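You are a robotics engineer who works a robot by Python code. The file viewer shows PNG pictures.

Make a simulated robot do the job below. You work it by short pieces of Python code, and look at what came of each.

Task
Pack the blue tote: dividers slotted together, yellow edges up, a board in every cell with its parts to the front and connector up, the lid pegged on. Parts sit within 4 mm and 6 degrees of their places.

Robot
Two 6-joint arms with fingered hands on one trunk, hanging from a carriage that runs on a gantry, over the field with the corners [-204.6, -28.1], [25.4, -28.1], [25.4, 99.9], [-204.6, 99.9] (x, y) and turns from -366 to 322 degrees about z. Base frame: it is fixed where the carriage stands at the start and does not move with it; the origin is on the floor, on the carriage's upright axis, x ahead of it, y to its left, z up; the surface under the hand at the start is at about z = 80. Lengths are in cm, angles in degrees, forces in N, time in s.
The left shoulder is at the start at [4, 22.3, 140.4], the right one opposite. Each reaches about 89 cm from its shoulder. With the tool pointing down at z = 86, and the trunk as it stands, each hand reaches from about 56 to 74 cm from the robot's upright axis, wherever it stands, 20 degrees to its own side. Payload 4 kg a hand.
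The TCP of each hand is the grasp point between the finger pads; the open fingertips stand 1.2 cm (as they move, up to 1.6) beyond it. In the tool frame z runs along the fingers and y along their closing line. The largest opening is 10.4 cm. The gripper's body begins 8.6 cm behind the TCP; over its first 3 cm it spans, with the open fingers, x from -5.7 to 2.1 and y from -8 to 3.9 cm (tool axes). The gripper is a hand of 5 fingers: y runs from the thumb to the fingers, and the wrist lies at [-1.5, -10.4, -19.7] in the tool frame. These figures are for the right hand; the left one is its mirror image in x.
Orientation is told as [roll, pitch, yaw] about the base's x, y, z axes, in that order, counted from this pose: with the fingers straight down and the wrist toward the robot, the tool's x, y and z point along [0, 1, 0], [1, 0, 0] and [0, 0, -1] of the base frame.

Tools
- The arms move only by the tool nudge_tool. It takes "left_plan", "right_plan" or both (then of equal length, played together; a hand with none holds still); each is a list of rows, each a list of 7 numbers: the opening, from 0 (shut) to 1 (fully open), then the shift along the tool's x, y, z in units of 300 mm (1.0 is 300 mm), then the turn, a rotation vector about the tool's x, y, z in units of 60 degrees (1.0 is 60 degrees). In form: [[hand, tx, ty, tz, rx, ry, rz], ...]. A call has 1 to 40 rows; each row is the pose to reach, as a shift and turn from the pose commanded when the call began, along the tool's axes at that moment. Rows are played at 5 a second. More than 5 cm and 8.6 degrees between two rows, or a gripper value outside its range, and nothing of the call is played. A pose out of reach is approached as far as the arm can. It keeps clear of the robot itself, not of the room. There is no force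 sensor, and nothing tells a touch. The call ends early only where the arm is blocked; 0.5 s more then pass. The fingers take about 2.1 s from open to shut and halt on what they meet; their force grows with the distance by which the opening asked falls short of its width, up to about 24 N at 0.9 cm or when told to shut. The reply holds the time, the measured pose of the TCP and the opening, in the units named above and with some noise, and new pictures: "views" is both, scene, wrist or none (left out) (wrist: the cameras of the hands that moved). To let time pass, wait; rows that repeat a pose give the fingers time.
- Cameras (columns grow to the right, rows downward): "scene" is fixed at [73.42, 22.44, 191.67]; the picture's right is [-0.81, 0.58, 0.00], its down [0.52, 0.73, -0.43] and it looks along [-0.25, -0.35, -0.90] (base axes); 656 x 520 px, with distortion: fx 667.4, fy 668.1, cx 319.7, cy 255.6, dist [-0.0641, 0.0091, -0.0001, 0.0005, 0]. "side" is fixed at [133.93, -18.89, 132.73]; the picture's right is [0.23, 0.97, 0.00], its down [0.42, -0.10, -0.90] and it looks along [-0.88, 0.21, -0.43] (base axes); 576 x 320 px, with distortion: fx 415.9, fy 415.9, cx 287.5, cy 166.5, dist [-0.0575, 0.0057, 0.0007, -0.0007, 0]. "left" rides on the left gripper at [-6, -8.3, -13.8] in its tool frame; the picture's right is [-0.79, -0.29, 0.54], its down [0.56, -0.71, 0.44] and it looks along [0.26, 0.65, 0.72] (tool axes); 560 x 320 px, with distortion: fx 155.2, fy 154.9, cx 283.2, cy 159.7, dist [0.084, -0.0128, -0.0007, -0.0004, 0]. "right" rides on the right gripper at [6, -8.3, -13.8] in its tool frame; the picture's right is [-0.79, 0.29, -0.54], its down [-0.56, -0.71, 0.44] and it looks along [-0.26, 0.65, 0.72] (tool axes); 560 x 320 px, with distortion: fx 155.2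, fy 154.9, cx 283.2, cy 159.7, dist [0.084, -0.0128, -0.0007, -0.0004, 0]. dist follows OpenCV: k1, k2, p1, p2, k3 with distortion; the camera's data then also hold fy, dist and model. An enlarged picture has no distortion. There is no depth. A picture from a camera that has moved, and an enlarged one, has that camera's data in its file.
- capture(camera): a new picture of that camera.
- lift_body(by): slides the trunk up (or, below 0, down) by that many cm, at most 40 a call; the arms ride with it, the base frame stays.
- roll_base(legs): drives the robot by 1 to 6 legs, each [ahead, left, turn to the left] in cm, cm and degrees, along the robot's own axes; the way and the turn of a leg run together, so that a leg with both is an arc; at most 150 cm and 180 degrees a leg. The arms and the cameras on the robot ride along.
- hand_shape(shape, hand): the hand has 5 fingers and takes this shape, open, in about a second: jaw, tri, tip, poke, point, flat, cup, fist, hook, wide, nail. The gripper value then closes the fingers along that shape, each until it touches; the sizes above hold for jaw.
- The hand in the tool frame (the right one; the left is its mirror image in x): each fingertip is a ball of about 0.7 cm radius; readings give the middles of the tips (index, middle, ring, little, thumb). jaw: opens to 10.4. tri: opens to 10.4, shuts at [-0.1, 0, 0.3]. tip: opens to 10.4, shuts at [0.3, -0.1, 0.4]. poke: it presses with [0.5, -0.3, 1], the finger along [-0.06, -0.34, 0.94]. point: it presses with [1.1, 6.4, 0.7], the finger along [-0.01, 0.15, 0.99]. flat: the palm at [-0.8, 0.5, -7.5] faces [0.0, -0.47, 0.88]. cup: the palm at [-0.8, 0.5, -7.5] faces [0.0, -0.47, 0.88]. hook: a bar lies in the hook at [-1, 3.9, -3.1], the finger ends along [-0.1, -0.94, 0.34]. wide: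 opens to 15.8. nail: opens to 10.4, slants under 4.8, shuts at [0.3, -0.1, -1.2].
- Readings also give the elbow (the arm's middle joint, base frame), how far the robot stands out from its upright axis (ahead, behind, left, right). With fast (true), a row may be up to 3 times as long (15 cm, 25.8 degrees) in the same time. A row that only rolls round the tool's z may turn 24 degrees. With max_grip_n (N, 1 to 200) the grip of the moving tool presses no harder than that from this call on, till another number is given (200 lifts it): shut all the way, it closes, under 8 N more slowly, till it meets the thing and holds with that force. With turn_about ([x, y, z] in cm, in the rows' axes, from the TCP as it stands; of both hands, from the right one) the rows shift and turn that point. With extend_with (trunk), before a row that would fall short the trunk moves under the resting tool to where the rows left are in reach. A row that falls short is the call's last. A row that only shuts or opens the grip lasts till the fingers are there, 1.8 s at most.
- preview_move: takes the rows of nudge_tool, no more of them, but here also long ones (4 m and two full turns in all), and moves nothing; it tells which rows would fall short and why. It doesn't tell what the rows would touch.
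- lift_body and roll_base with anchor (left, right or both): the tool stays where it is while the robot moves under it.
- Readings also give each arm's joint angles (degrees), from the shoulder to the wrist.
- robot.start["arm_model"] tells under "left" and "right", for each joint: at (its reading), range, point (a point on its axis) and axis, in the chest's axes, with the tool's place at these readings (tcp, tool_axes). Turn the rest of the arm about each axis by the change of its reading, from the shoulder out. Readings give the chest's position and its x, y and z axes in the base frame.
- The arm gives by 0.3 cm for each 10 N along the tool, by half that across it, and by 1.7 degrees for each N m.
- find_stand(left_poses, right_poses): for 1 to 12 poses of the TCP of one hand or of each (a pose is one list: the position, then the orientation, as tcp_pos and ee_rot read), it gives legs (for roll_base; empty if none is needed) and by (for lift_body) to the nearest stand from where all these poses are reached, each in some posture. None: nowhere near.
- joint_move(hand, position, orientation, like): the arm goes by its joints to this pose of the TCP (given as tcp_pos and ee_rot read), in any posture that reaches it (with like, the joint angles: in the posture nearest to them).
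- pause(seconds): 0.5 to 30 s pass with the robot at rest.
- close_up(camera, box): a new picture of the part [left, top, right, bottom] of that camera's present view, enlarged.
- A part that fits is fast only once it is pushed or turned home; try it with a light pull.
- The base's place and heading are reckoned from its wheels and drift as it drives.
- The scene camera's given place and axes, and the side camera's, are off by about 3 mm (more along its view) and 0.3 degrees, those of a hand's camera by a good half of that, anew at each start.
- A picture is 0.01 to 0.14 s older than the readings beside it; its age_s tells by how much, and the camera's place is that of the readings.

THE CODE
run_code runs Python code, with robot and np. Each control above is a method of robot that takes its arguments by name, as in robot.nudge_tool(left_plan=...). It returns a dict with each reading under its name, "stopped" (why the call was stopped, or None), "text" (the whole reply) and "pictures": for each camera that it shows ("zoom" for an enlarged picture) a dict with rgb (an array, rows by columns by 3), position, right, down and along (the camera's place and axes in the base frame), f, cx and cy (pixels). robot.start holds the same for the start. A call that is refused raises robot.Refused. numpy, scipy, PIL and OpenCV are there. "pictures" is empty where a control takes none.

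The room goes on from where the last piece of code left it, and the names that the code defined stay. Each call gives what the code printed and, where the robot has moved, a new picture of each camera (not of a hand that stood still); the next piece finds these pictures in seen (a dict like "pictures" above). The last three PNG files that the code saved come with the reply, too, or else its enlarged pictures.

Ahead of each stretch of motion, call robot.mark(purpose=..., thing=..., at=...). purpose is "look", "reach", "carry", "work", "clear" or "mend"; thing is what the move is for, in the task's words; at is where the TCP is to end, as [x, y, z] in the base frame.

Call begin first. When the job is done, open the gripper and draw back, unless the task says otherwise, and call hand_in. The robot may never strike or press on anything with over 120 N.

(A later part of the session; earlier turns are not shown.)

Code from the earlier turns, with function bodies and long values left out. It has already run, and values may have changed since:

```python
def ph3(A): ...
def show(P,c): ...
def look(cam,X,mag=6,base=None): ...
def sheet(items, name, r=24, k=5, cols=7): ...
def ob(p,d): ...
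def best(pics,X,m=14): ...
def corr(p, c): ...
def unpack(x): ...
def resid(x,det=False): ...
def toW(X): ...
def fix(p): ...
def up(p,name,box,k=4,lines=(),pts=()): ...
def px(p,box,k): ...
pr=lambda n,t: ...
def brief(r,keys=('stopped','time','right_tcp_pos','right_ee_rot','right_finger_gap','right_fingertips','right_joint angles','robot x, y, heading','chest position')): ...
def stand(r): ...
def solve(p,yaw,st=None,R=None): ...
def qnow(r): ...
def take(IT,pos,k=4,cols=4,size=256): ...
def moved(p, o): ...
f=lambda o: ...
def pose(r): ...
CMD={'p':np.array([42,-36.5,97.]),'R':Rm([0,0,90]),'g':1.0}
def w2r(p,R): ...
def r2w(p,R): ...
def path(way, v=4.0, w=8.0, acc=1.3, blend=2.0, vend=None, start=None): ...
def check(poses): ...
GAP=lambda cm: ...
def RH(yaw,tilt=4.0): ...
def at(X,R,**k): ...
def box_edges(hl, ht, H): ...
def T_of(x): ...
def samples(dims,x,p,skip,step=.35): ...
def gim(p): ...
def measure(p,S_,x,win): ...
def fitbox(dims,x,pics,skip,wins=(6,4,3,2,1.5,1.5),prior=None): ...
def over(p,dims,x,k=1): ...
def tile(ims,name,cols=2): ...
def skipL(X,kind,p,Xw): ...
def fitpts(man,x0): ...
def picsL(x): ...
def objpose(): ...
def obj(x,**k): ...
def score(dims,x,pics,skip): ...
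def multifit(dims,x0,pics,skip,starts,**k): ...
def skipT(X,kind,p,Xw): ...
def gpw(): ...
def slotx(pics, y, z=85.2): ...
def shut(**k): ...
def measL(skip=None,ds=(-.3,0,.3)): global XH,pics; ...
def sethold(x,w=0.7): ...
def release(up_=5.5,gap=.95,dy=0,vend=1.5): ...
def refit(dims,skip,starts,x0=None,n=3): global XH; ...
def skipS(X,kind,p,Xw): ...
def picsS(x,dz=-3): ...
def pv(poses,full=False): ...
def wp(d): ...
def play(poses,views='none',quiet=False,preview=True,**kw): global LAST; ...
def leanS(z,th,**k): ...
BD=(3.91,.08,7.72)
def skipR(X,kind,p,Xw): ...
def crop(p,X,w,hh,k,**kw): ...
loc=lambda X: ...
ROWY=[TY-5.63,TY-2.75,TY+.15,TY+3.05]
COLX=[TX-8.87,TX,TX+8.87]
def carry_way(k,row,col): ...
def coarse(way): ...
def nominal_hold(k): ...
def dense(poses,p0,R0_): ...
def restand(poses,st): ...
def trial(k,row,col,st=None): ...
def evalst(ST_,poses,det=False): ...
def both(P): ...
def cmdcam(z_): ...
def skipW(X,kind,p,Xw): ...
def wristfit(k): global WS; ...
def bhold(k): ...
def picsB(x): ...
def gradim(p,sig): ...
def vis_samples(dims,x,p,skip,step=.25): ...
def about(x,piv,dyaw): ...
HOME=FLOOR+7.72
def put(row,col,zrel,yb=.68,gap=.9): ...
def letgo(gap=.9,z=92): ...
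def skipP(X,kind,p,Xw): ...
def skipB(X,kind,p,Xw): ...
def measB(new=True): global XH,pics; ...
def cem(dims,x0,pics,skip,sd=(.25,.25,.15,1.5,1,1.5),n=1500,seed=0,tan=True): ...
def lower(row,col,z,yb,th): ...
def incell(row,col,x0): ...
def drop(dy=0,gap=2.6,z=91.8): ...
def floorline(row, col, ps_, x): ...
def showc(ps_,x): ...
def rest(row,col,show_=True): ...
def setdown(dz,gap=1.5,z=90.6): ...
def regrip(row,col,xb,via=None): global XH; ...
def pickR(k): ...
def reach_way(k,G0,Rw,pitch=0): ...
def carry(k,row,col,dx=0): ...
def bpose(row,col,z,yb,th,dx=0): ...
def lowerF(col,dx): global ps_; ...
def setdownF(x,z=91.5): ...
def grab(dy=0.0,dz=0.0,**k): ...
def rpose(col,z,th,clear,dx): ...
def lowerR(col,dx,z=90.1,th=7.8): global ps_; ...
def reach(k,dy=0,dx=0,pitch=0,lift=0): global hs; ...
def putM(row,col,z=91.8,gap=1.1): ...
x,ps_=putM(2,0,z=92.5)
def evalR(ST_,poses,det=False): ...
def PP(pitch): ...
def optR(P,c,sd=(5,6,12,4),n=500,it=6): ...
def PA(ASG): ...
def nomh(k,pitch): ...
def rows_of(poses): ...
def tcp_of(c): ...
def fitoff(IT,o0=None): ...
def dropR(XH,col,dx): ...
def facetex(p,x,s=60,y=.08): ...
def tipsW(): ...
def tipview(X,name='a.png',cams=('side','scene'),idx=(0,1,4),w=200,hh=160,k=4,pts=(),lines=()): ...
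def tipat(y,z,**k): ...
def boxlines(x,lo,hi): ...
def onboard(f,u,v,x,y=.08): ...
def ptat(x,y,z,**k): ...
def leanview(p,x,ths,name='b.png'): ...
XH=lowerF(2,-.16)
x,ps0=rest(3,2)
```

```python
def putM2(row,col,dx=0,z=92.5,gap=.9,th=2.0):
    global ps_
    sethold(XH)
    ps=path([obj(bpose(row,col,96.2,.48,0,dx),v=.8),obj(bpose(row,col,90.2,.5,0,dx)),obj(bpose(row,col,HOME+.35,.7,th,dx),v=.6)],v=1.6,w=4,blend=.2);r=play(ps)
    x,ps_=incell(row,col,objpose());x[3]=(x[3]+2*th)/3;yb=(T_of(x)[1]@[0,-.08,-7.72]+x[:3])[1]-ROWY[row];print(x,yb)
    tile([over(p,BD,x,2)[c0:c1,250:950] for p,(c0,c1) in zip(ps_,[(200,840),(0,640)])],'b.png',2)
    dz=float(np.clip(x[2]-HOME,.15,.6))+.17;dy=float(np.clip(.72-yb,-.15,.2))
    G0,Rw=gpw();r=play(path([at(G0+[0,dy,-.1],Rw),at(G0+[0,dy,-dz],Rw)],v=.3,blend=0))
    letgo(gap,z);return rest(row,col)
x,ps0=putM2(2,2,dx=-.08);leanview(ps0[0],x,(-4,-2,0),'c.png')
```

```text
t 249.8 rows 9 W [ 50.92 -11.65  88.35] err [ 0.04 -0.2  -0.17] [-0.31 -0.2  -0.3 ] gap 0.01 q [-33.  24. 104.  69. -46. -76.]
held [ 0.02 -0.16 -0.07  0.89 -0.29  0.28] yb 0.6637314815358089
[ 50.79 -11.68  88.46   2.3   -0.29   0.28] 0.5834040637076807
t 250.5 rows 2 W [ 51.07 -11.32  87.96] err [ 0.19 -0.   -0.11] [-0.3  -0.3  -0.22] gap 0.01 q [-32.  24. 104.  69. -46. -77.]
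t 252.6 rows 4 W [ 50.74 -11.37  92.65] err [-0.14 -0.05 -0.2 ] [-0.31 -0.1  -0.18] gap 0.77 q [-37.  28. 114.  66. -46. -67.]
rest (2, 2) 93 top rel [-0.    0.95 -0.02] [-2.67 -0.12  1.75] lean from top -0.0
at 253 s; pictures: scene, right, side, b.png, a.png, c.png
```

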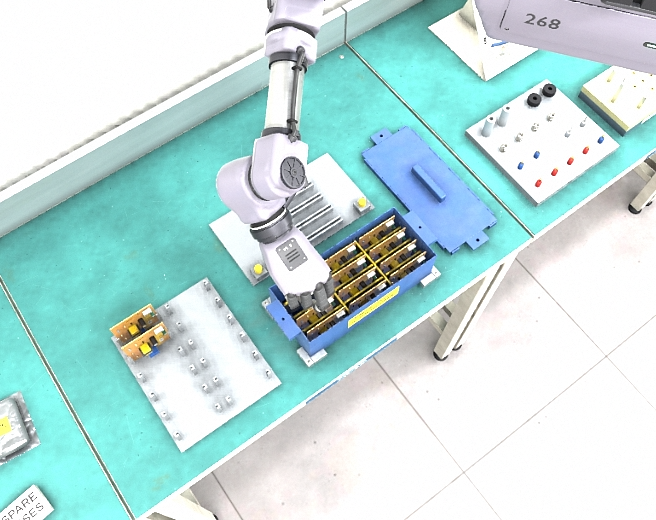

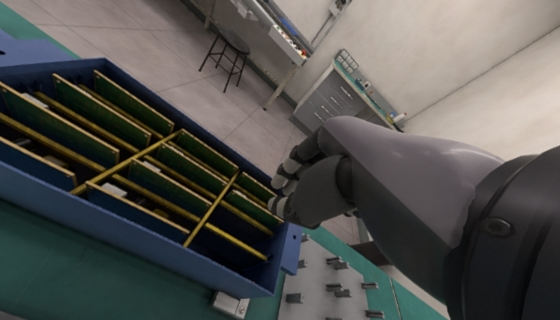

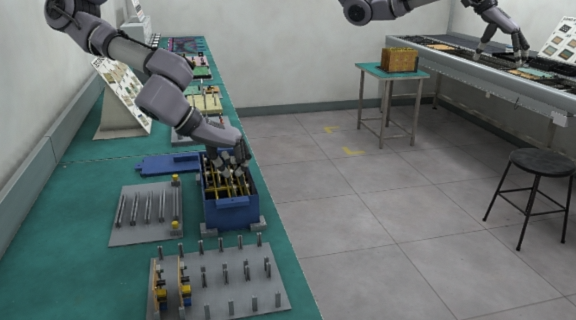

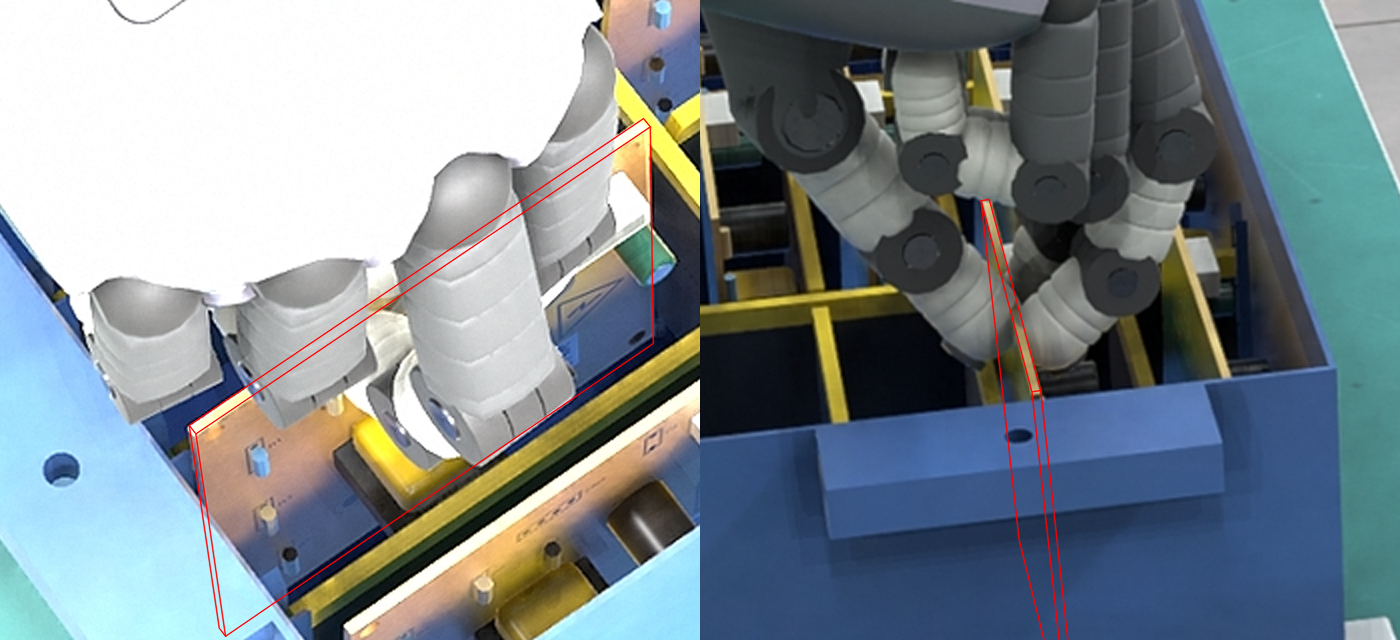

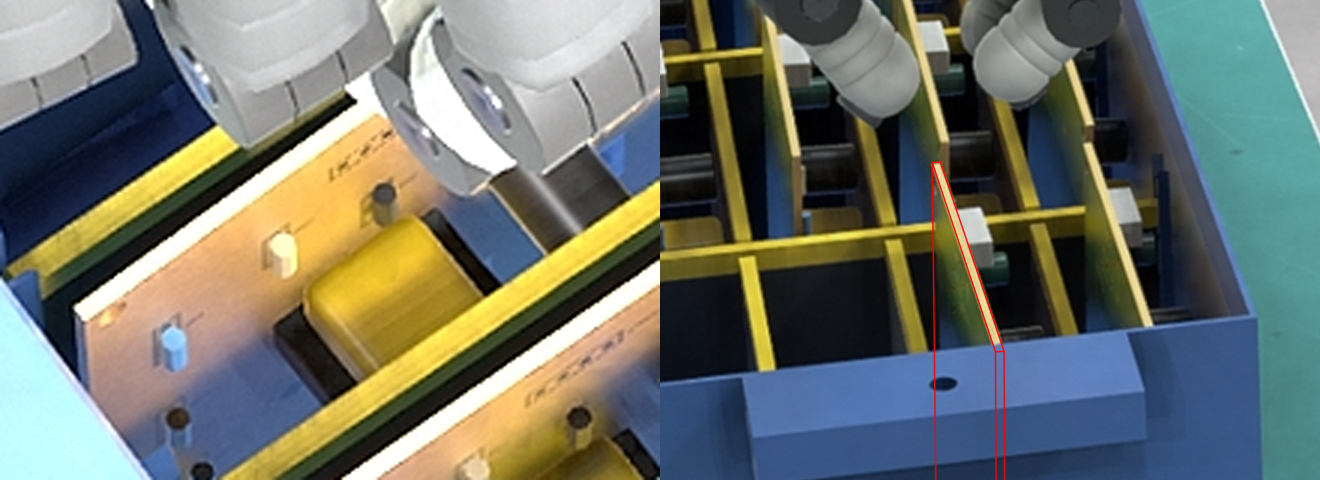

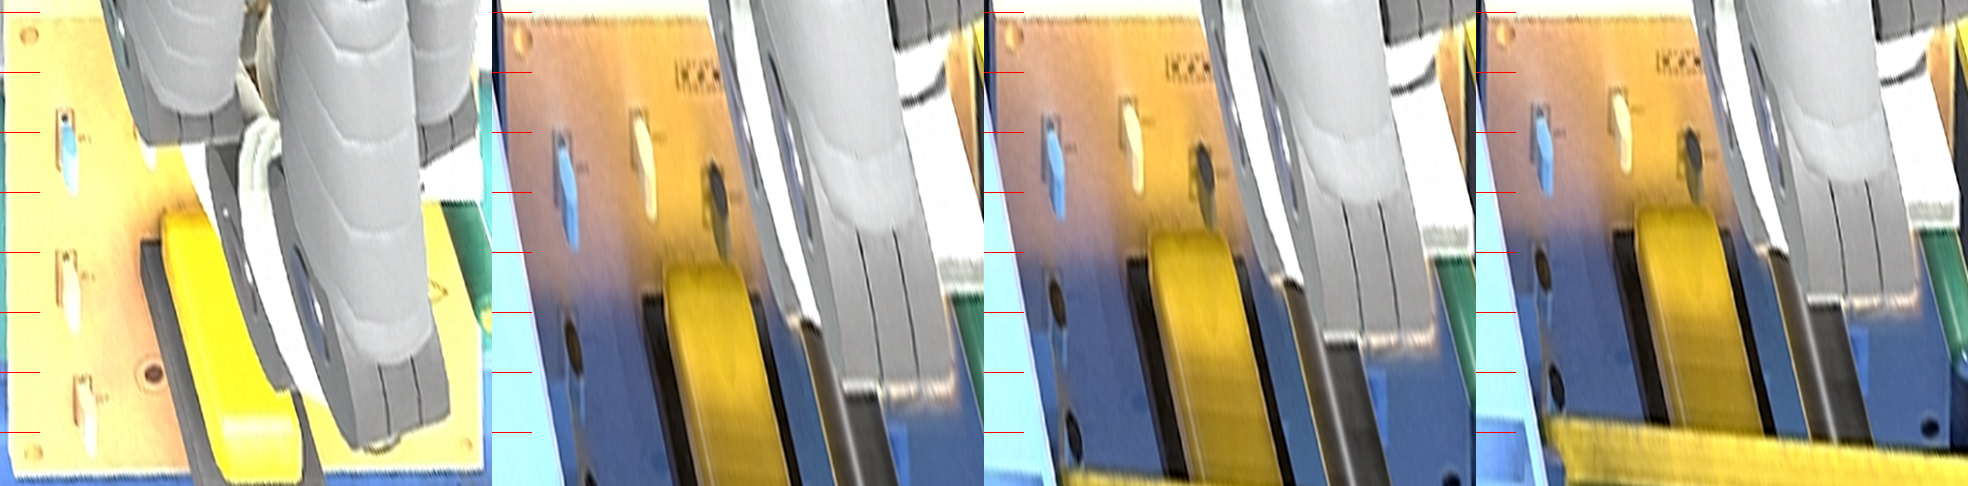

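```python
reach('n1',dy=.05,dx=-.1,pitch=-3)
```

```text
12 (29.8, 0, [-36.0, 30.0, 113.0, 68.0, -45.0, -67.0])
t 255.3 rows 12 W [ 76.9  -23.66  88.07] err [ 0.17 -0.17 -0.09] [ 0.13 -0.09 -0.44] gap 1.02 q [  14.   40.   39.   90.  -70. -111.]
px per cm 99.89350645558149
at 255 s; pictures: scene, right, side, a.png
```

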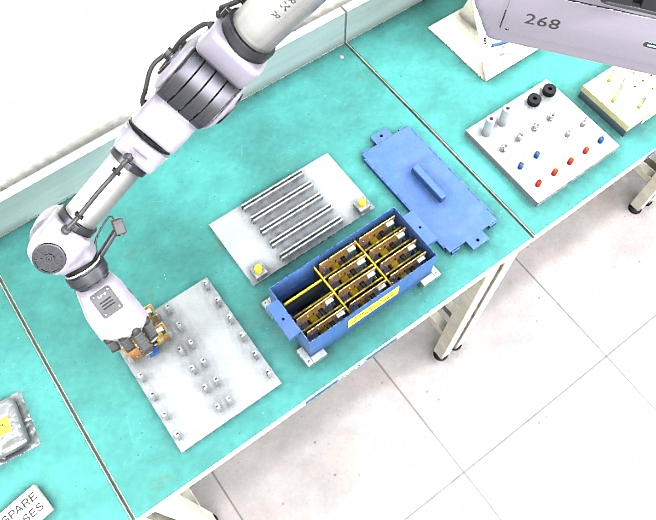

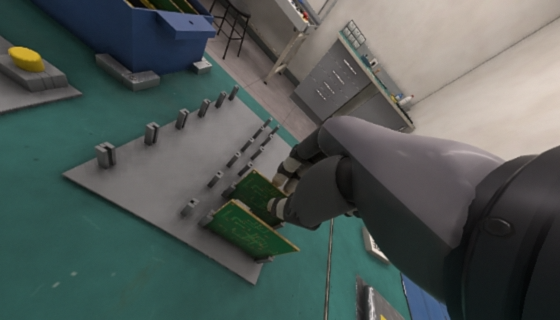

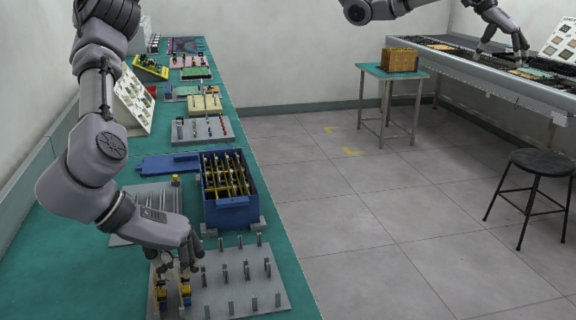

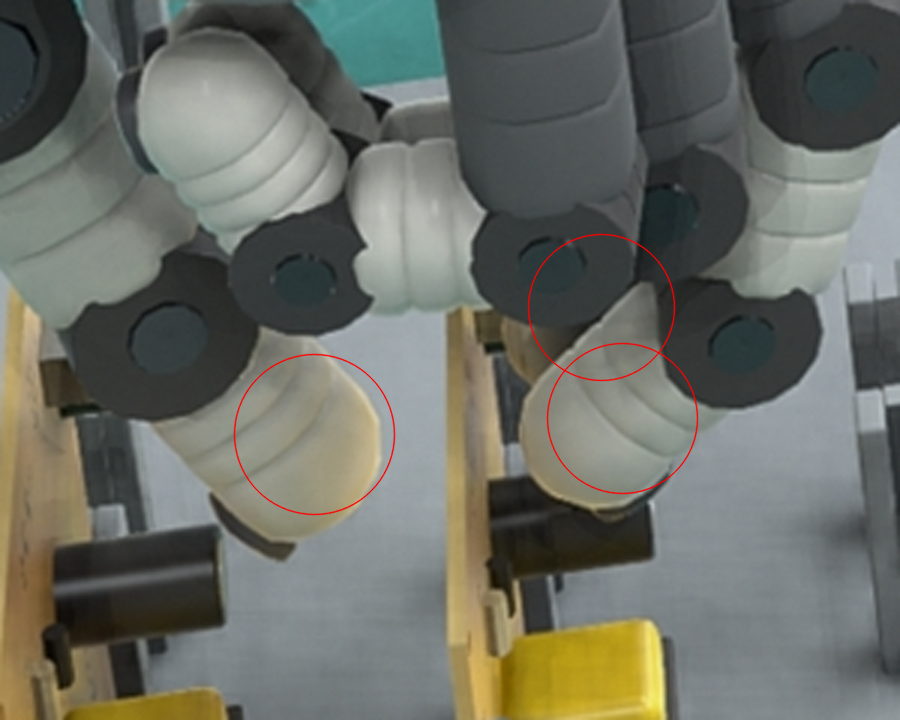

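```python
grab(dy=.08,dz=.12,max_grip_n=12)
carry('n1',1,2,-.08)
```

```text
t 257.0 rows 2 W [ 76.77 -23.68  87.99] err [ 0.04 -0.27 -0.29] [ 0.02  0.   -0.53] gap 0.0 q [  13.   40.   40.   90.  -70. -110.]
[[0.58, 0.58, 0.37], [-1.01, 0.59, 0.28], [-2.59, -0.72, -6.06], [-4.21, -0.92, -6.73], [0.02, -0.63, 0.15]]
13 (20.3, 12, [-44.0, 38.0, 124.0, 61.0, -42.0, -58.0])
t 260.1 rows 13 W [ 50.52 -14.12  96.8 ] err [-0.13  0.15 -0.07] [ 0.03 -0.1  -0.44] gap 0.0 q [-44.  37. 124.  61. -42. -57.]
[[0.58, 0.58, 0.37], [-1.01, 0.59, 0.28], [-2.72, -0.48, -6.48], [-4.32, -0.77, -7.02], [0.02, -0.63, 0.15]]
204 [ 50.63 -14.16  96.88  -0.72   0.78   1.34] [-0.15  0.13 -0.07 -0.72  0.78  1.34]
202 [ 50.63 -14.16  96.88  -0.77   0.85   1.35] [-0.14  0.13 -0.07 -0.77  0.85  1.35]
202 [ 50.63 -14.16  96.88  -0.73   0.84   1.33] [-0.14  0.13 -0.07 -0.73  0.84  1.33]
at 260 s; pictures: scene, right, side, a.png
```

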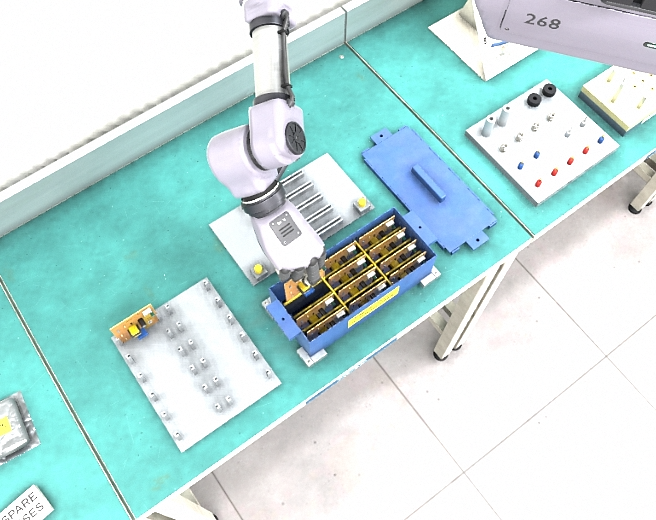

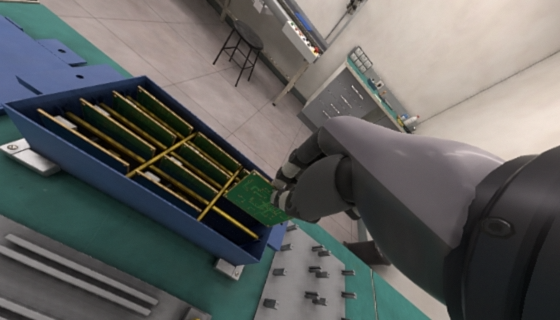

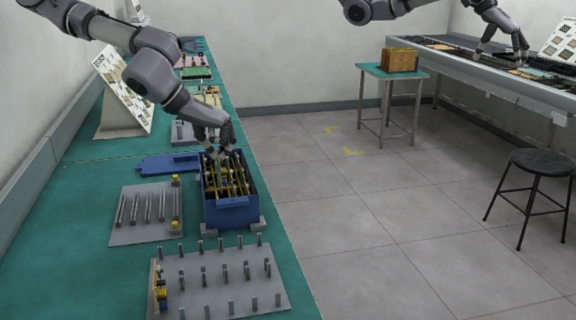

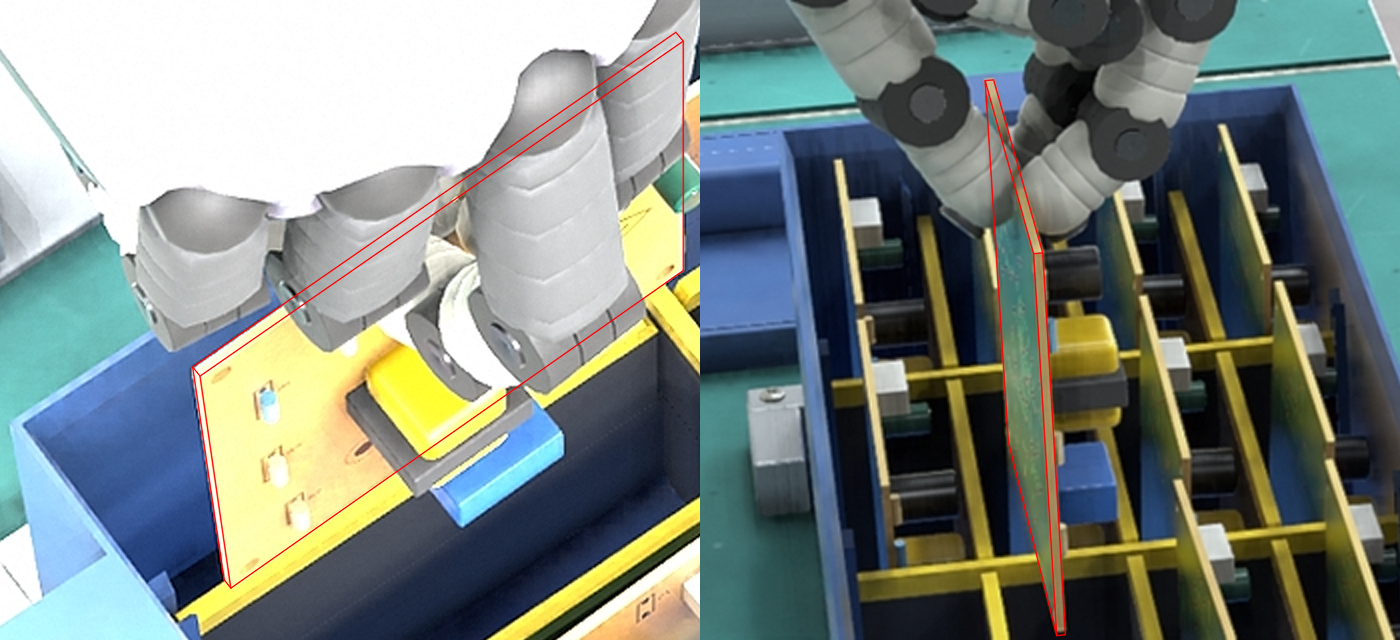

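```python
x,ps0=putM2(1,2,dx=-.08);leanview(ps0[0],x,(-4,-2,0),'c.png')
```

```text
t 262.1 rows 8 W [ 50.9  -14.51  88.37] err [ 0.19 -0.08 -0.1 ] [-0.29 -0.3  -0.14] gap 0.0 q [-36.  28. 106.  71. -42. -79.]
held [ 0.08 -0.04 -0.01 -0.1  -0.35  0.49] yb 0.6467023720426486
[ 50.85 -14.47  88.52   1.97  -0.35   0.49] 0.6557024313715036
t 263.0 rows 2 W [ 50.72 -14.49  88.09] err [ 0.01 -0.13  0.13] [-0.29 -0.3  -0.04] gap 0.0 q [-36.  27. 105.  71. -43. -80.]
t 265.2 rows 4 W [ 50.62 -14.46  92.75] err [-0.09 -0.1  -0.1 ] [-0.39 -0.31 -0.14] gap 0.98 q [-42.  33. 115.  68. -40. -69.]
rest (1, 2) 102 top rel [ 0.07  1.13 -0.01] [-3.4  -0.07  0.45] lean from top 3.0
at 265 s; pictures: scene, right, side, b.png, a.png, c.png
```

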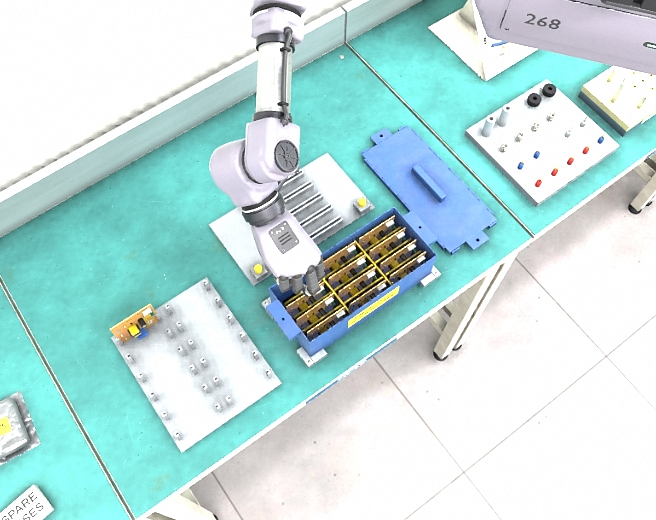

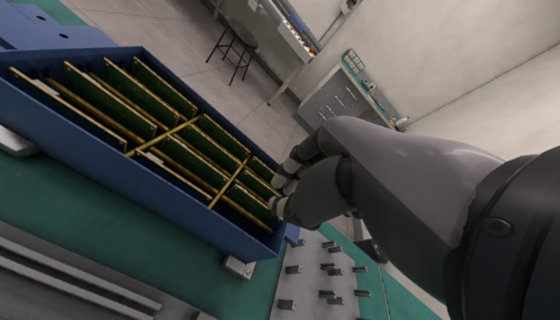

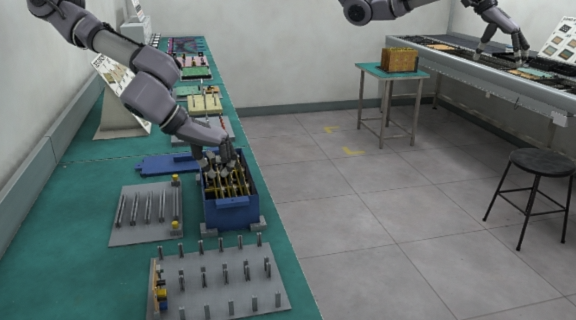

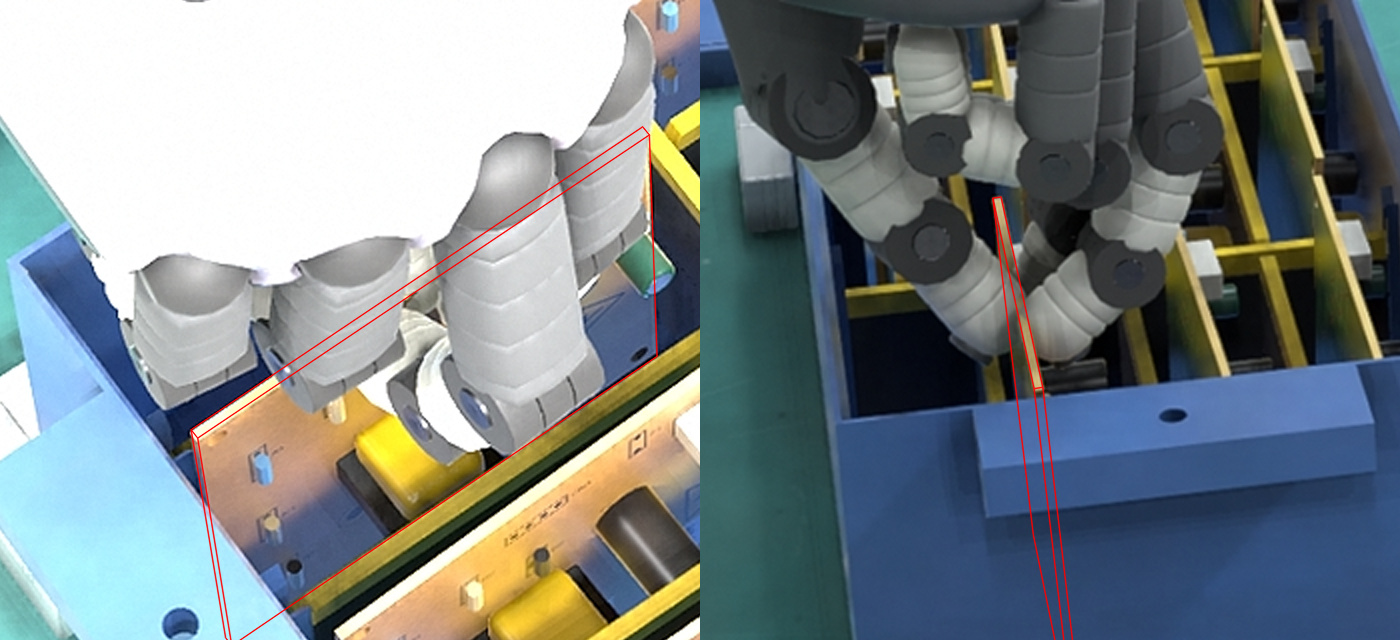

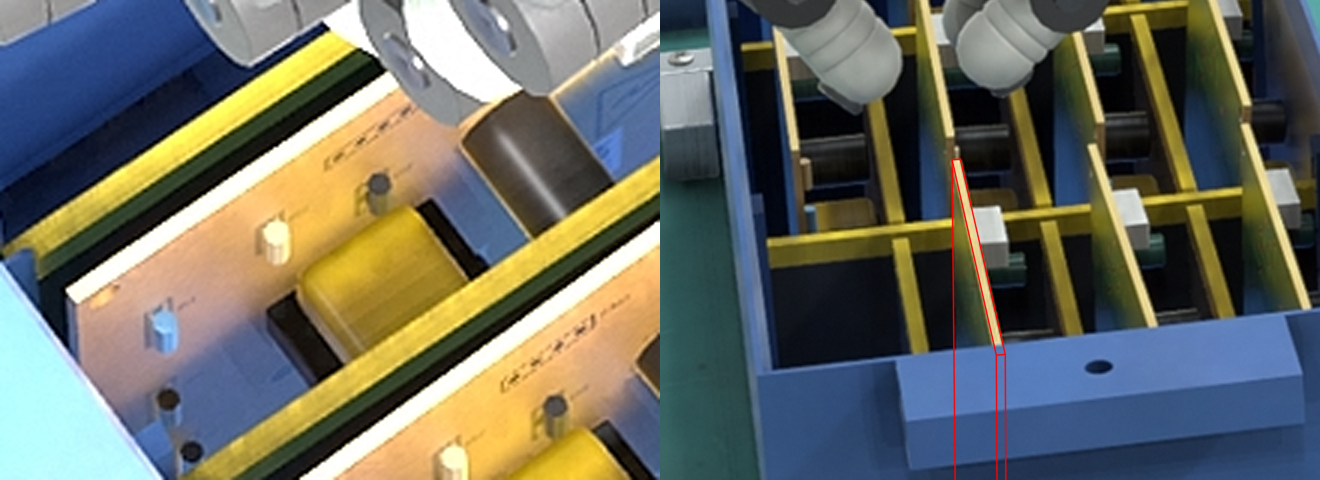

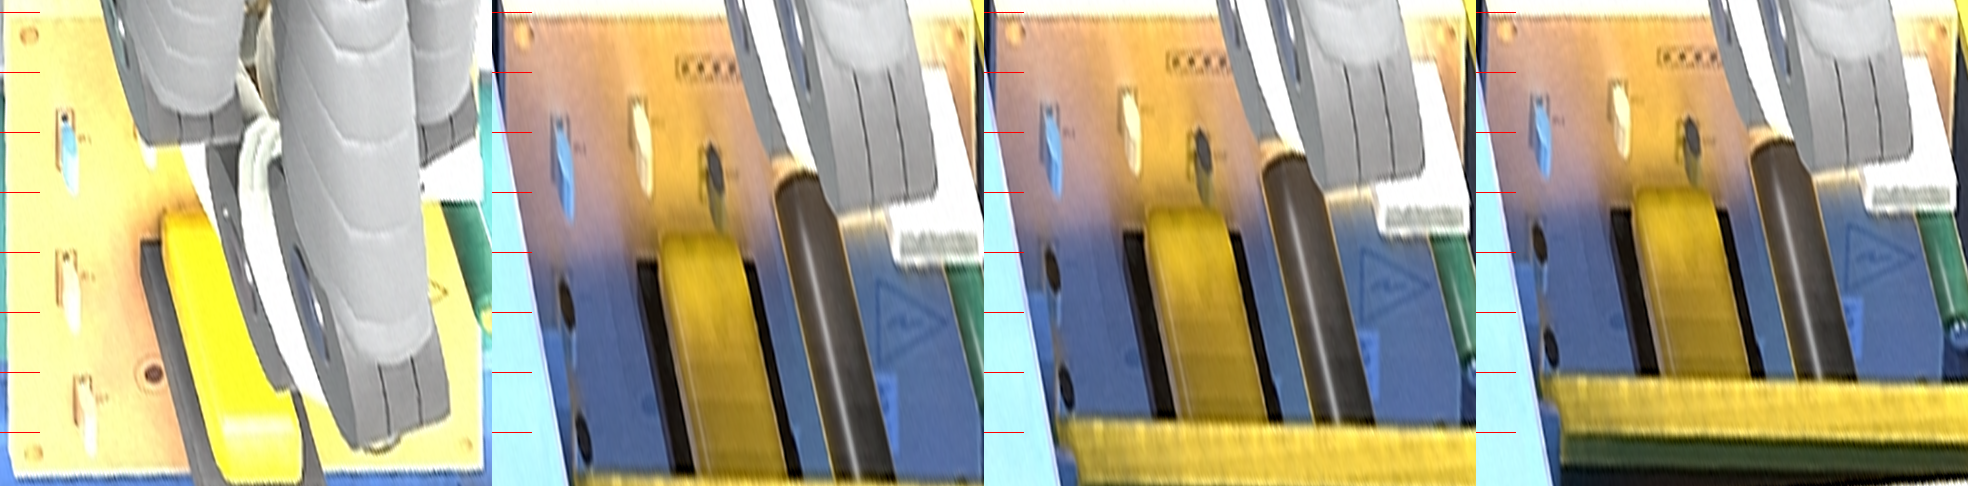

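```python
reach('n0',dy=.12,dx=-.1,pitch=-6)
```

```text
12 (25.2, 0, [-41.0, 35.0, 114.0, 70.0, -40.0, -70.0])
t 268.0 rows 12 W [ 76.71 -27.61  88.01] err [-0.01 -0.2  -0.11] [-0.15  0.08 -0.3 ] gap 1.29 q [  12.   42.   35.   95.  -69. -118.]
px per cm 96.97974056054446
at 268 s; pictures: scene, right, side, a.png
```

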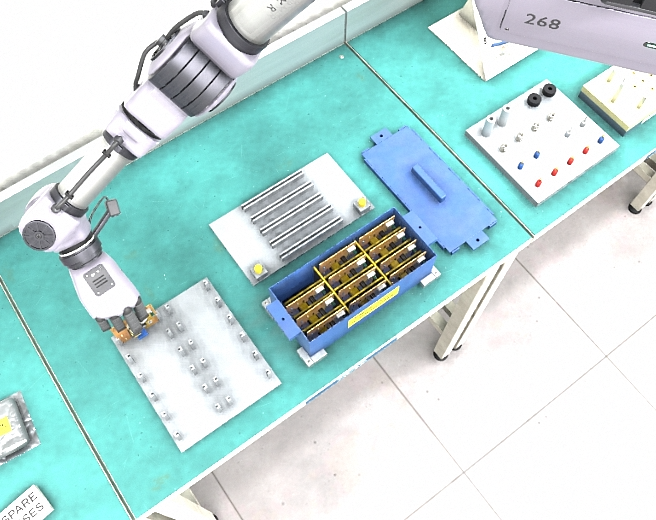

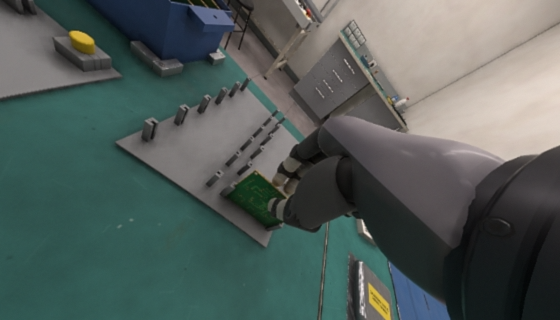

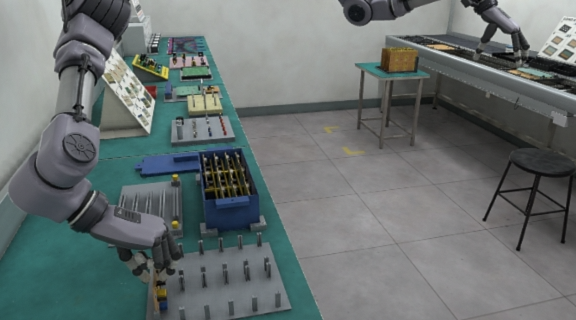

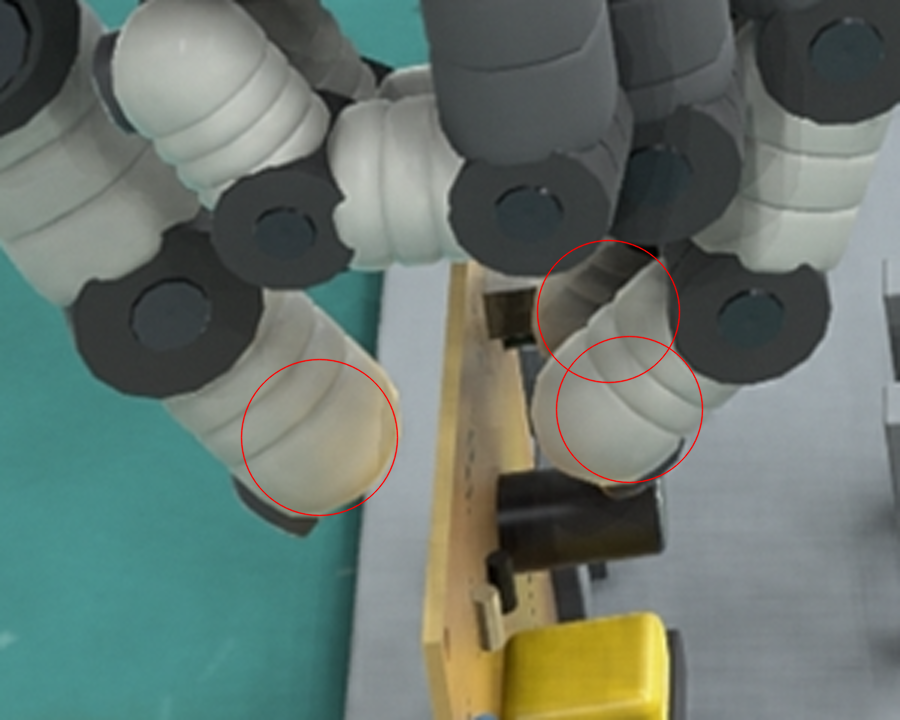

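```python
grab(dy=-.1,dz=.03,max_grip_n=12)
carry('n0',0,2,.05)
```

```text
t 269.7 rows 2 W [ 76.71 -27.68  88.07] err [-0.01 -0.17 -0.08] [-0.25  0.07 -0.4 ] gap 0.24 q [  11.   42.   36.   95.  -69. -118.]
[[0.58, 0.61, 0.36], [-0.98, 0.51, 0.19], [-2.62, -0.76, -5.96], [-4.22, -1.05, -6.62], [0.05, -0.68, 0.22]]
13 (15.6, 12, [-50.0, 44.0, 124.0, 63.0, -33.0, -60.0])
t 272.7 rows 13 W [ 50.94 -16.86  96.78] err [0.18 0.29 0.04] [-0.24 -0.03 -0.41] gap 0.09 q [-50.  43. 123.  63. -33. -59.]
[[0.61, 0.47, 0.41], [-0.97, 0.51, 0.3], [-2.76, -0.47, -6.58], [-4.29, -0.79, -7.09], [0.05, -0.68, 0.22]]
218 [ 51.21 -16.99  96.95  -3.09  -0.13   3.46] [ 0.31  0.17  0.   -3.09 -0.13  3.46]
216 [ 51.22 -16.99  96.95  -3.07  -0.09   3.47] [ 0.32  0.17  0.   -3.07 -0.09  3.47]
216 [ 51.22 -16.99  96.96  -3.08  -0.11   3.47] [ 0.32  0.18  0.01 -3.08 -0.11  3.47]
at 273 s; pictures: scene, right, side, a.png
```

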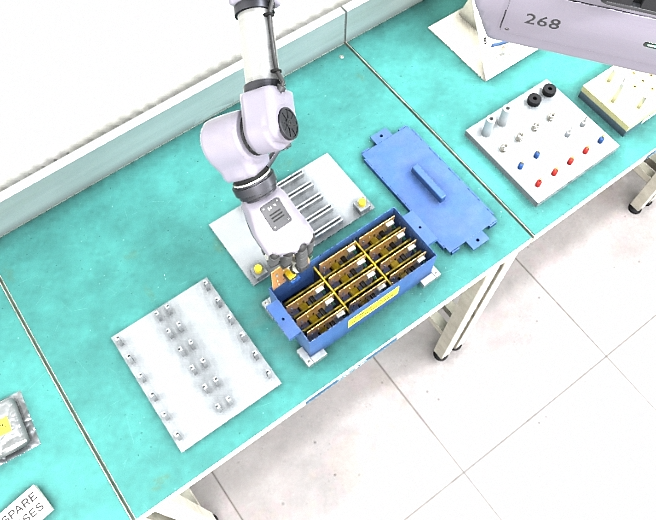

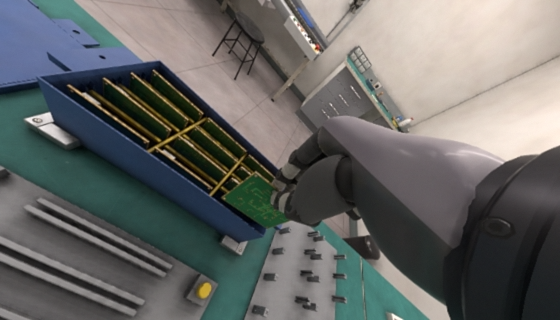

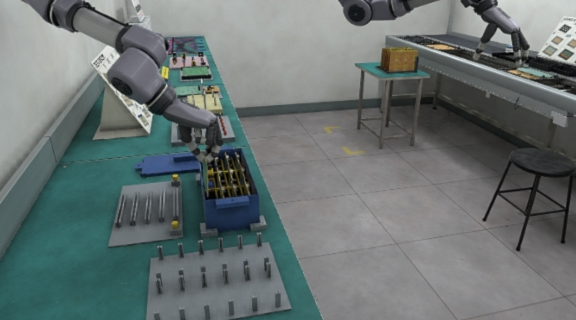

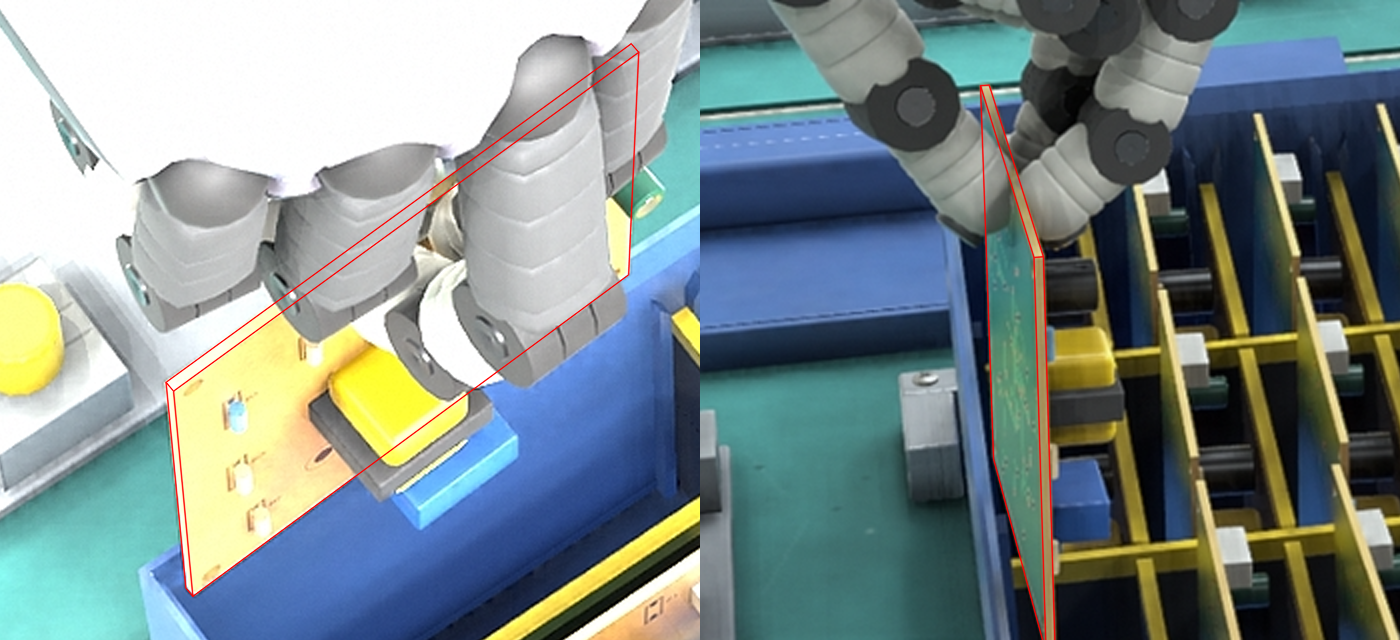

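```python
XH=np.array([51.215,-16.99,96.95,-3.08,-.11,3.46]);sethold(XH);col=2;dx=.06;th=6.8
ps=path([obj(bpose(0,col,96.75,.48,0,dx),v=.6),obj(bpose(0,col,96.0,.48,0,dx),v=.8),obj(bpose(0,col,93,.52,0,dx)),obj(rpose(col,90.6,th,.2,dx),v=1.1),obj(rpose(col,90.1,th,.1,dx),v=.6)],v=1.6,w=4,blend=.25);print(len(ps),check(ps));r=play(ps)
x,ps_=incell(0,col,objpose());showc(ps_,x);t,R=T_of(x);XH=x
print(x,x[0]-COLX[2],'gap to wall at ends',[round(float((lambda P:P[1]-ROWY[0])(t+R@np.array([sx,-.08,-(x[2]-88.03)/np.cos(np.radians(x[3]))]))),2) for sx in(-3.9,3.9)])
leanview(ps_[0],XH,(6,7,8))
```

```text
10 (14.2, 2, [-52.0, 44.0, 123.0, 67.0, -28.0, -62.0])
t 275.2 rows 10 W [ 50.59 -17.85  89.72] err [ 0.   -0.06 -0.21] [ 0.   -0.16 -0.29] gap 0.13 q [-43.  38. 103. 101. -32. -99.]
held [ 0.08 -0.11 -0.09  0.58  0.23  0.01] yb 0.7349953255690629
[ 50.99 -17.99  90.01   7.38   0.23   0.01] 0.13633581172873477 gap to wall at ends [-0.0, 0.0]
at 275 s; pictures: scene, right, side, a.png, b.png
```

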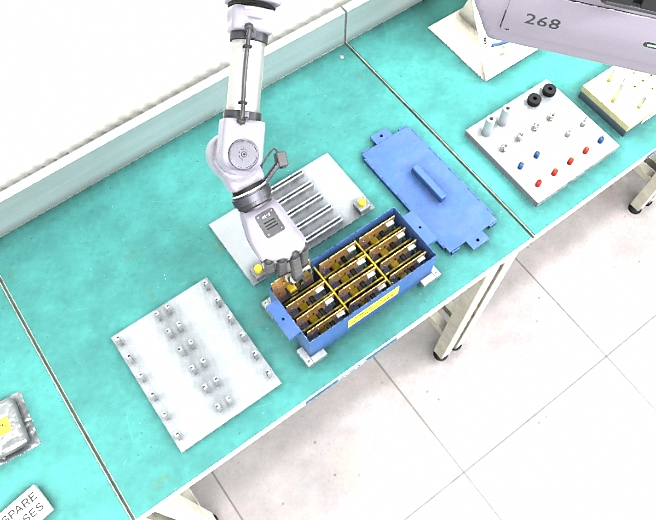

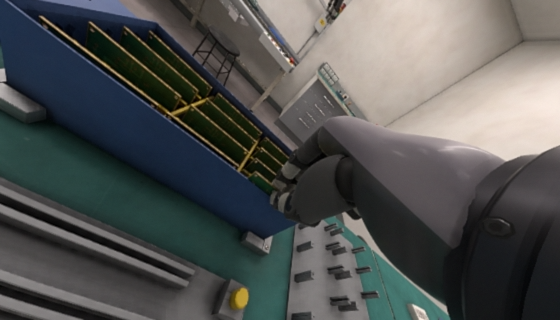

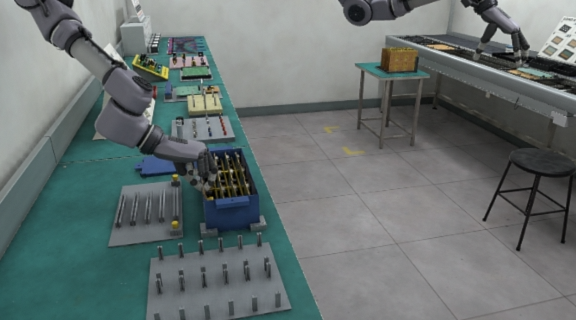

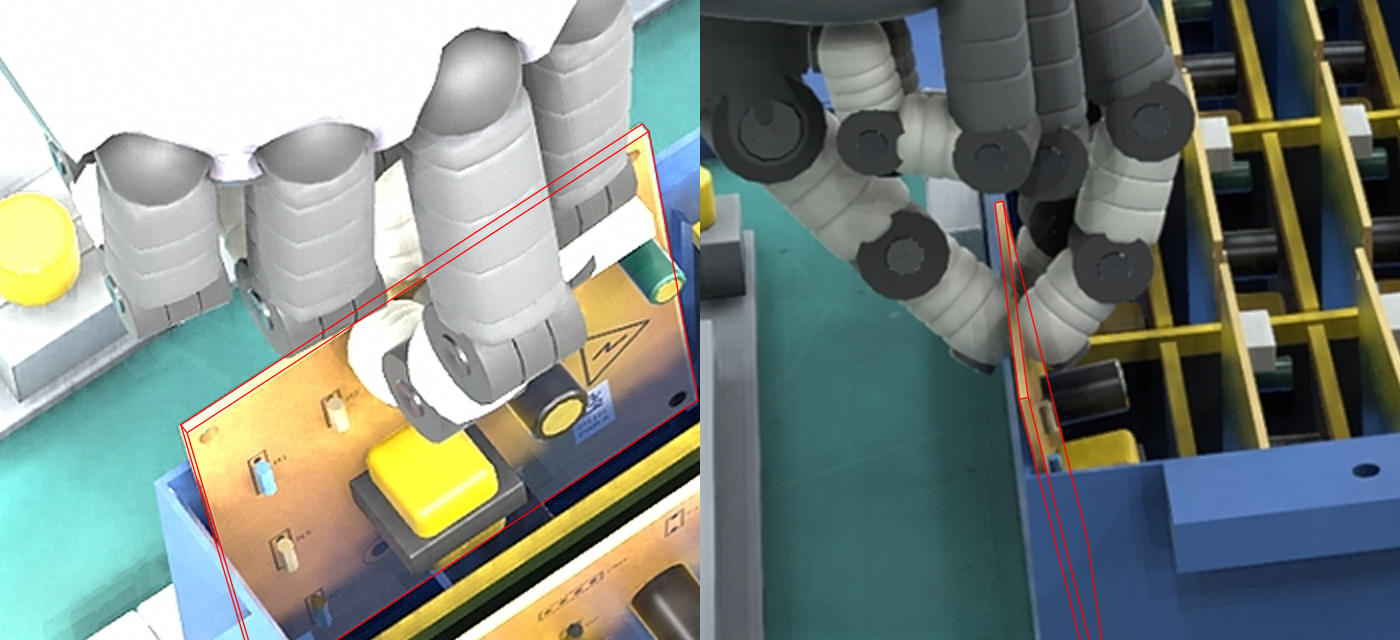

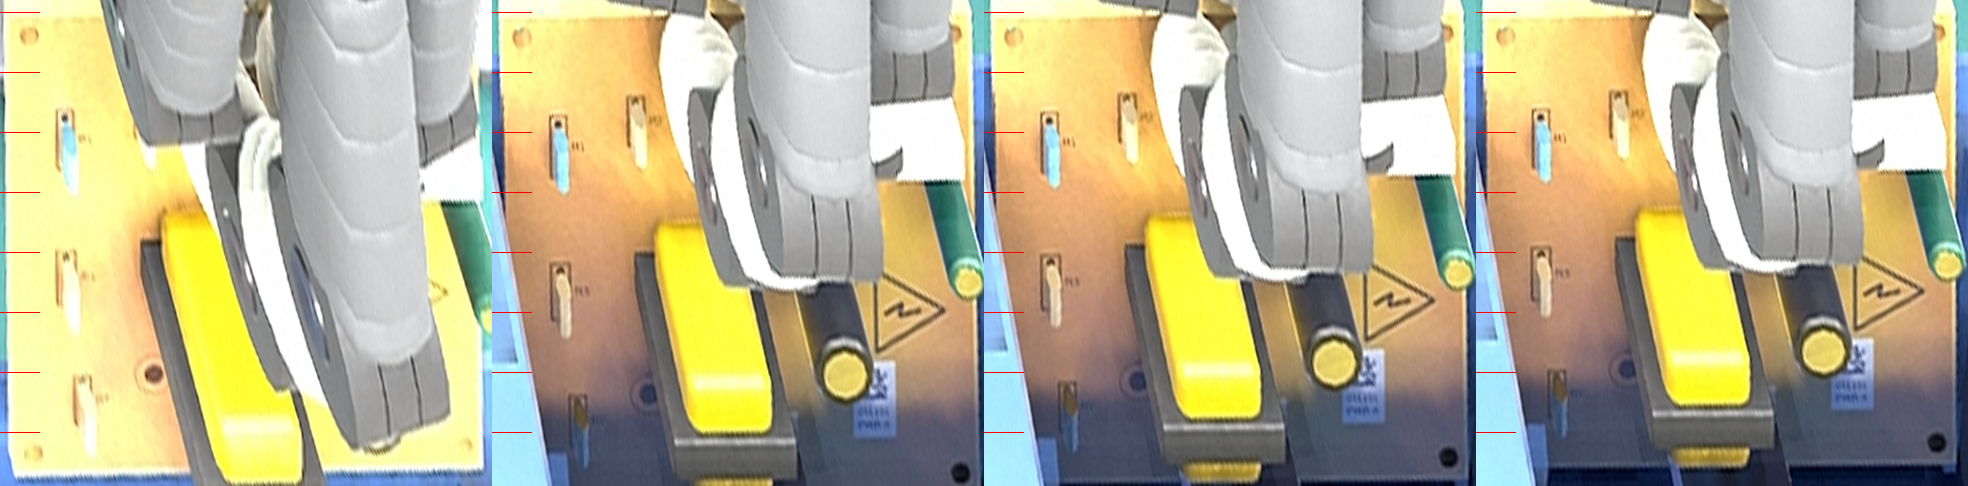

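```python
G0,Rw=gpw();robot.mark(purpose='clear',thing='board',at=[*G0])
r=play([(CMD['p'],CMD['R'],GAP(2.4))],max_grip_n=200)
x,ps0=rest(0,2);leanview(ps0[0],x,(-2,0,2))
```

```text
t 276.8 rows 1 W [ 50.57 -17.84  89.75] err [-0.02 -0.05 -0.18] [-0.21  0.02 -0.34] gap 2.32 q [-43.  38. 104. 101. -32. -99.]
rest (0, 2) 69 top rel [-0.27  1.39  0.05] [-4.61  0.03  3.97] lean from top 7.6
at 277 s; pictures: scene, right, side, a.png, b.png
```

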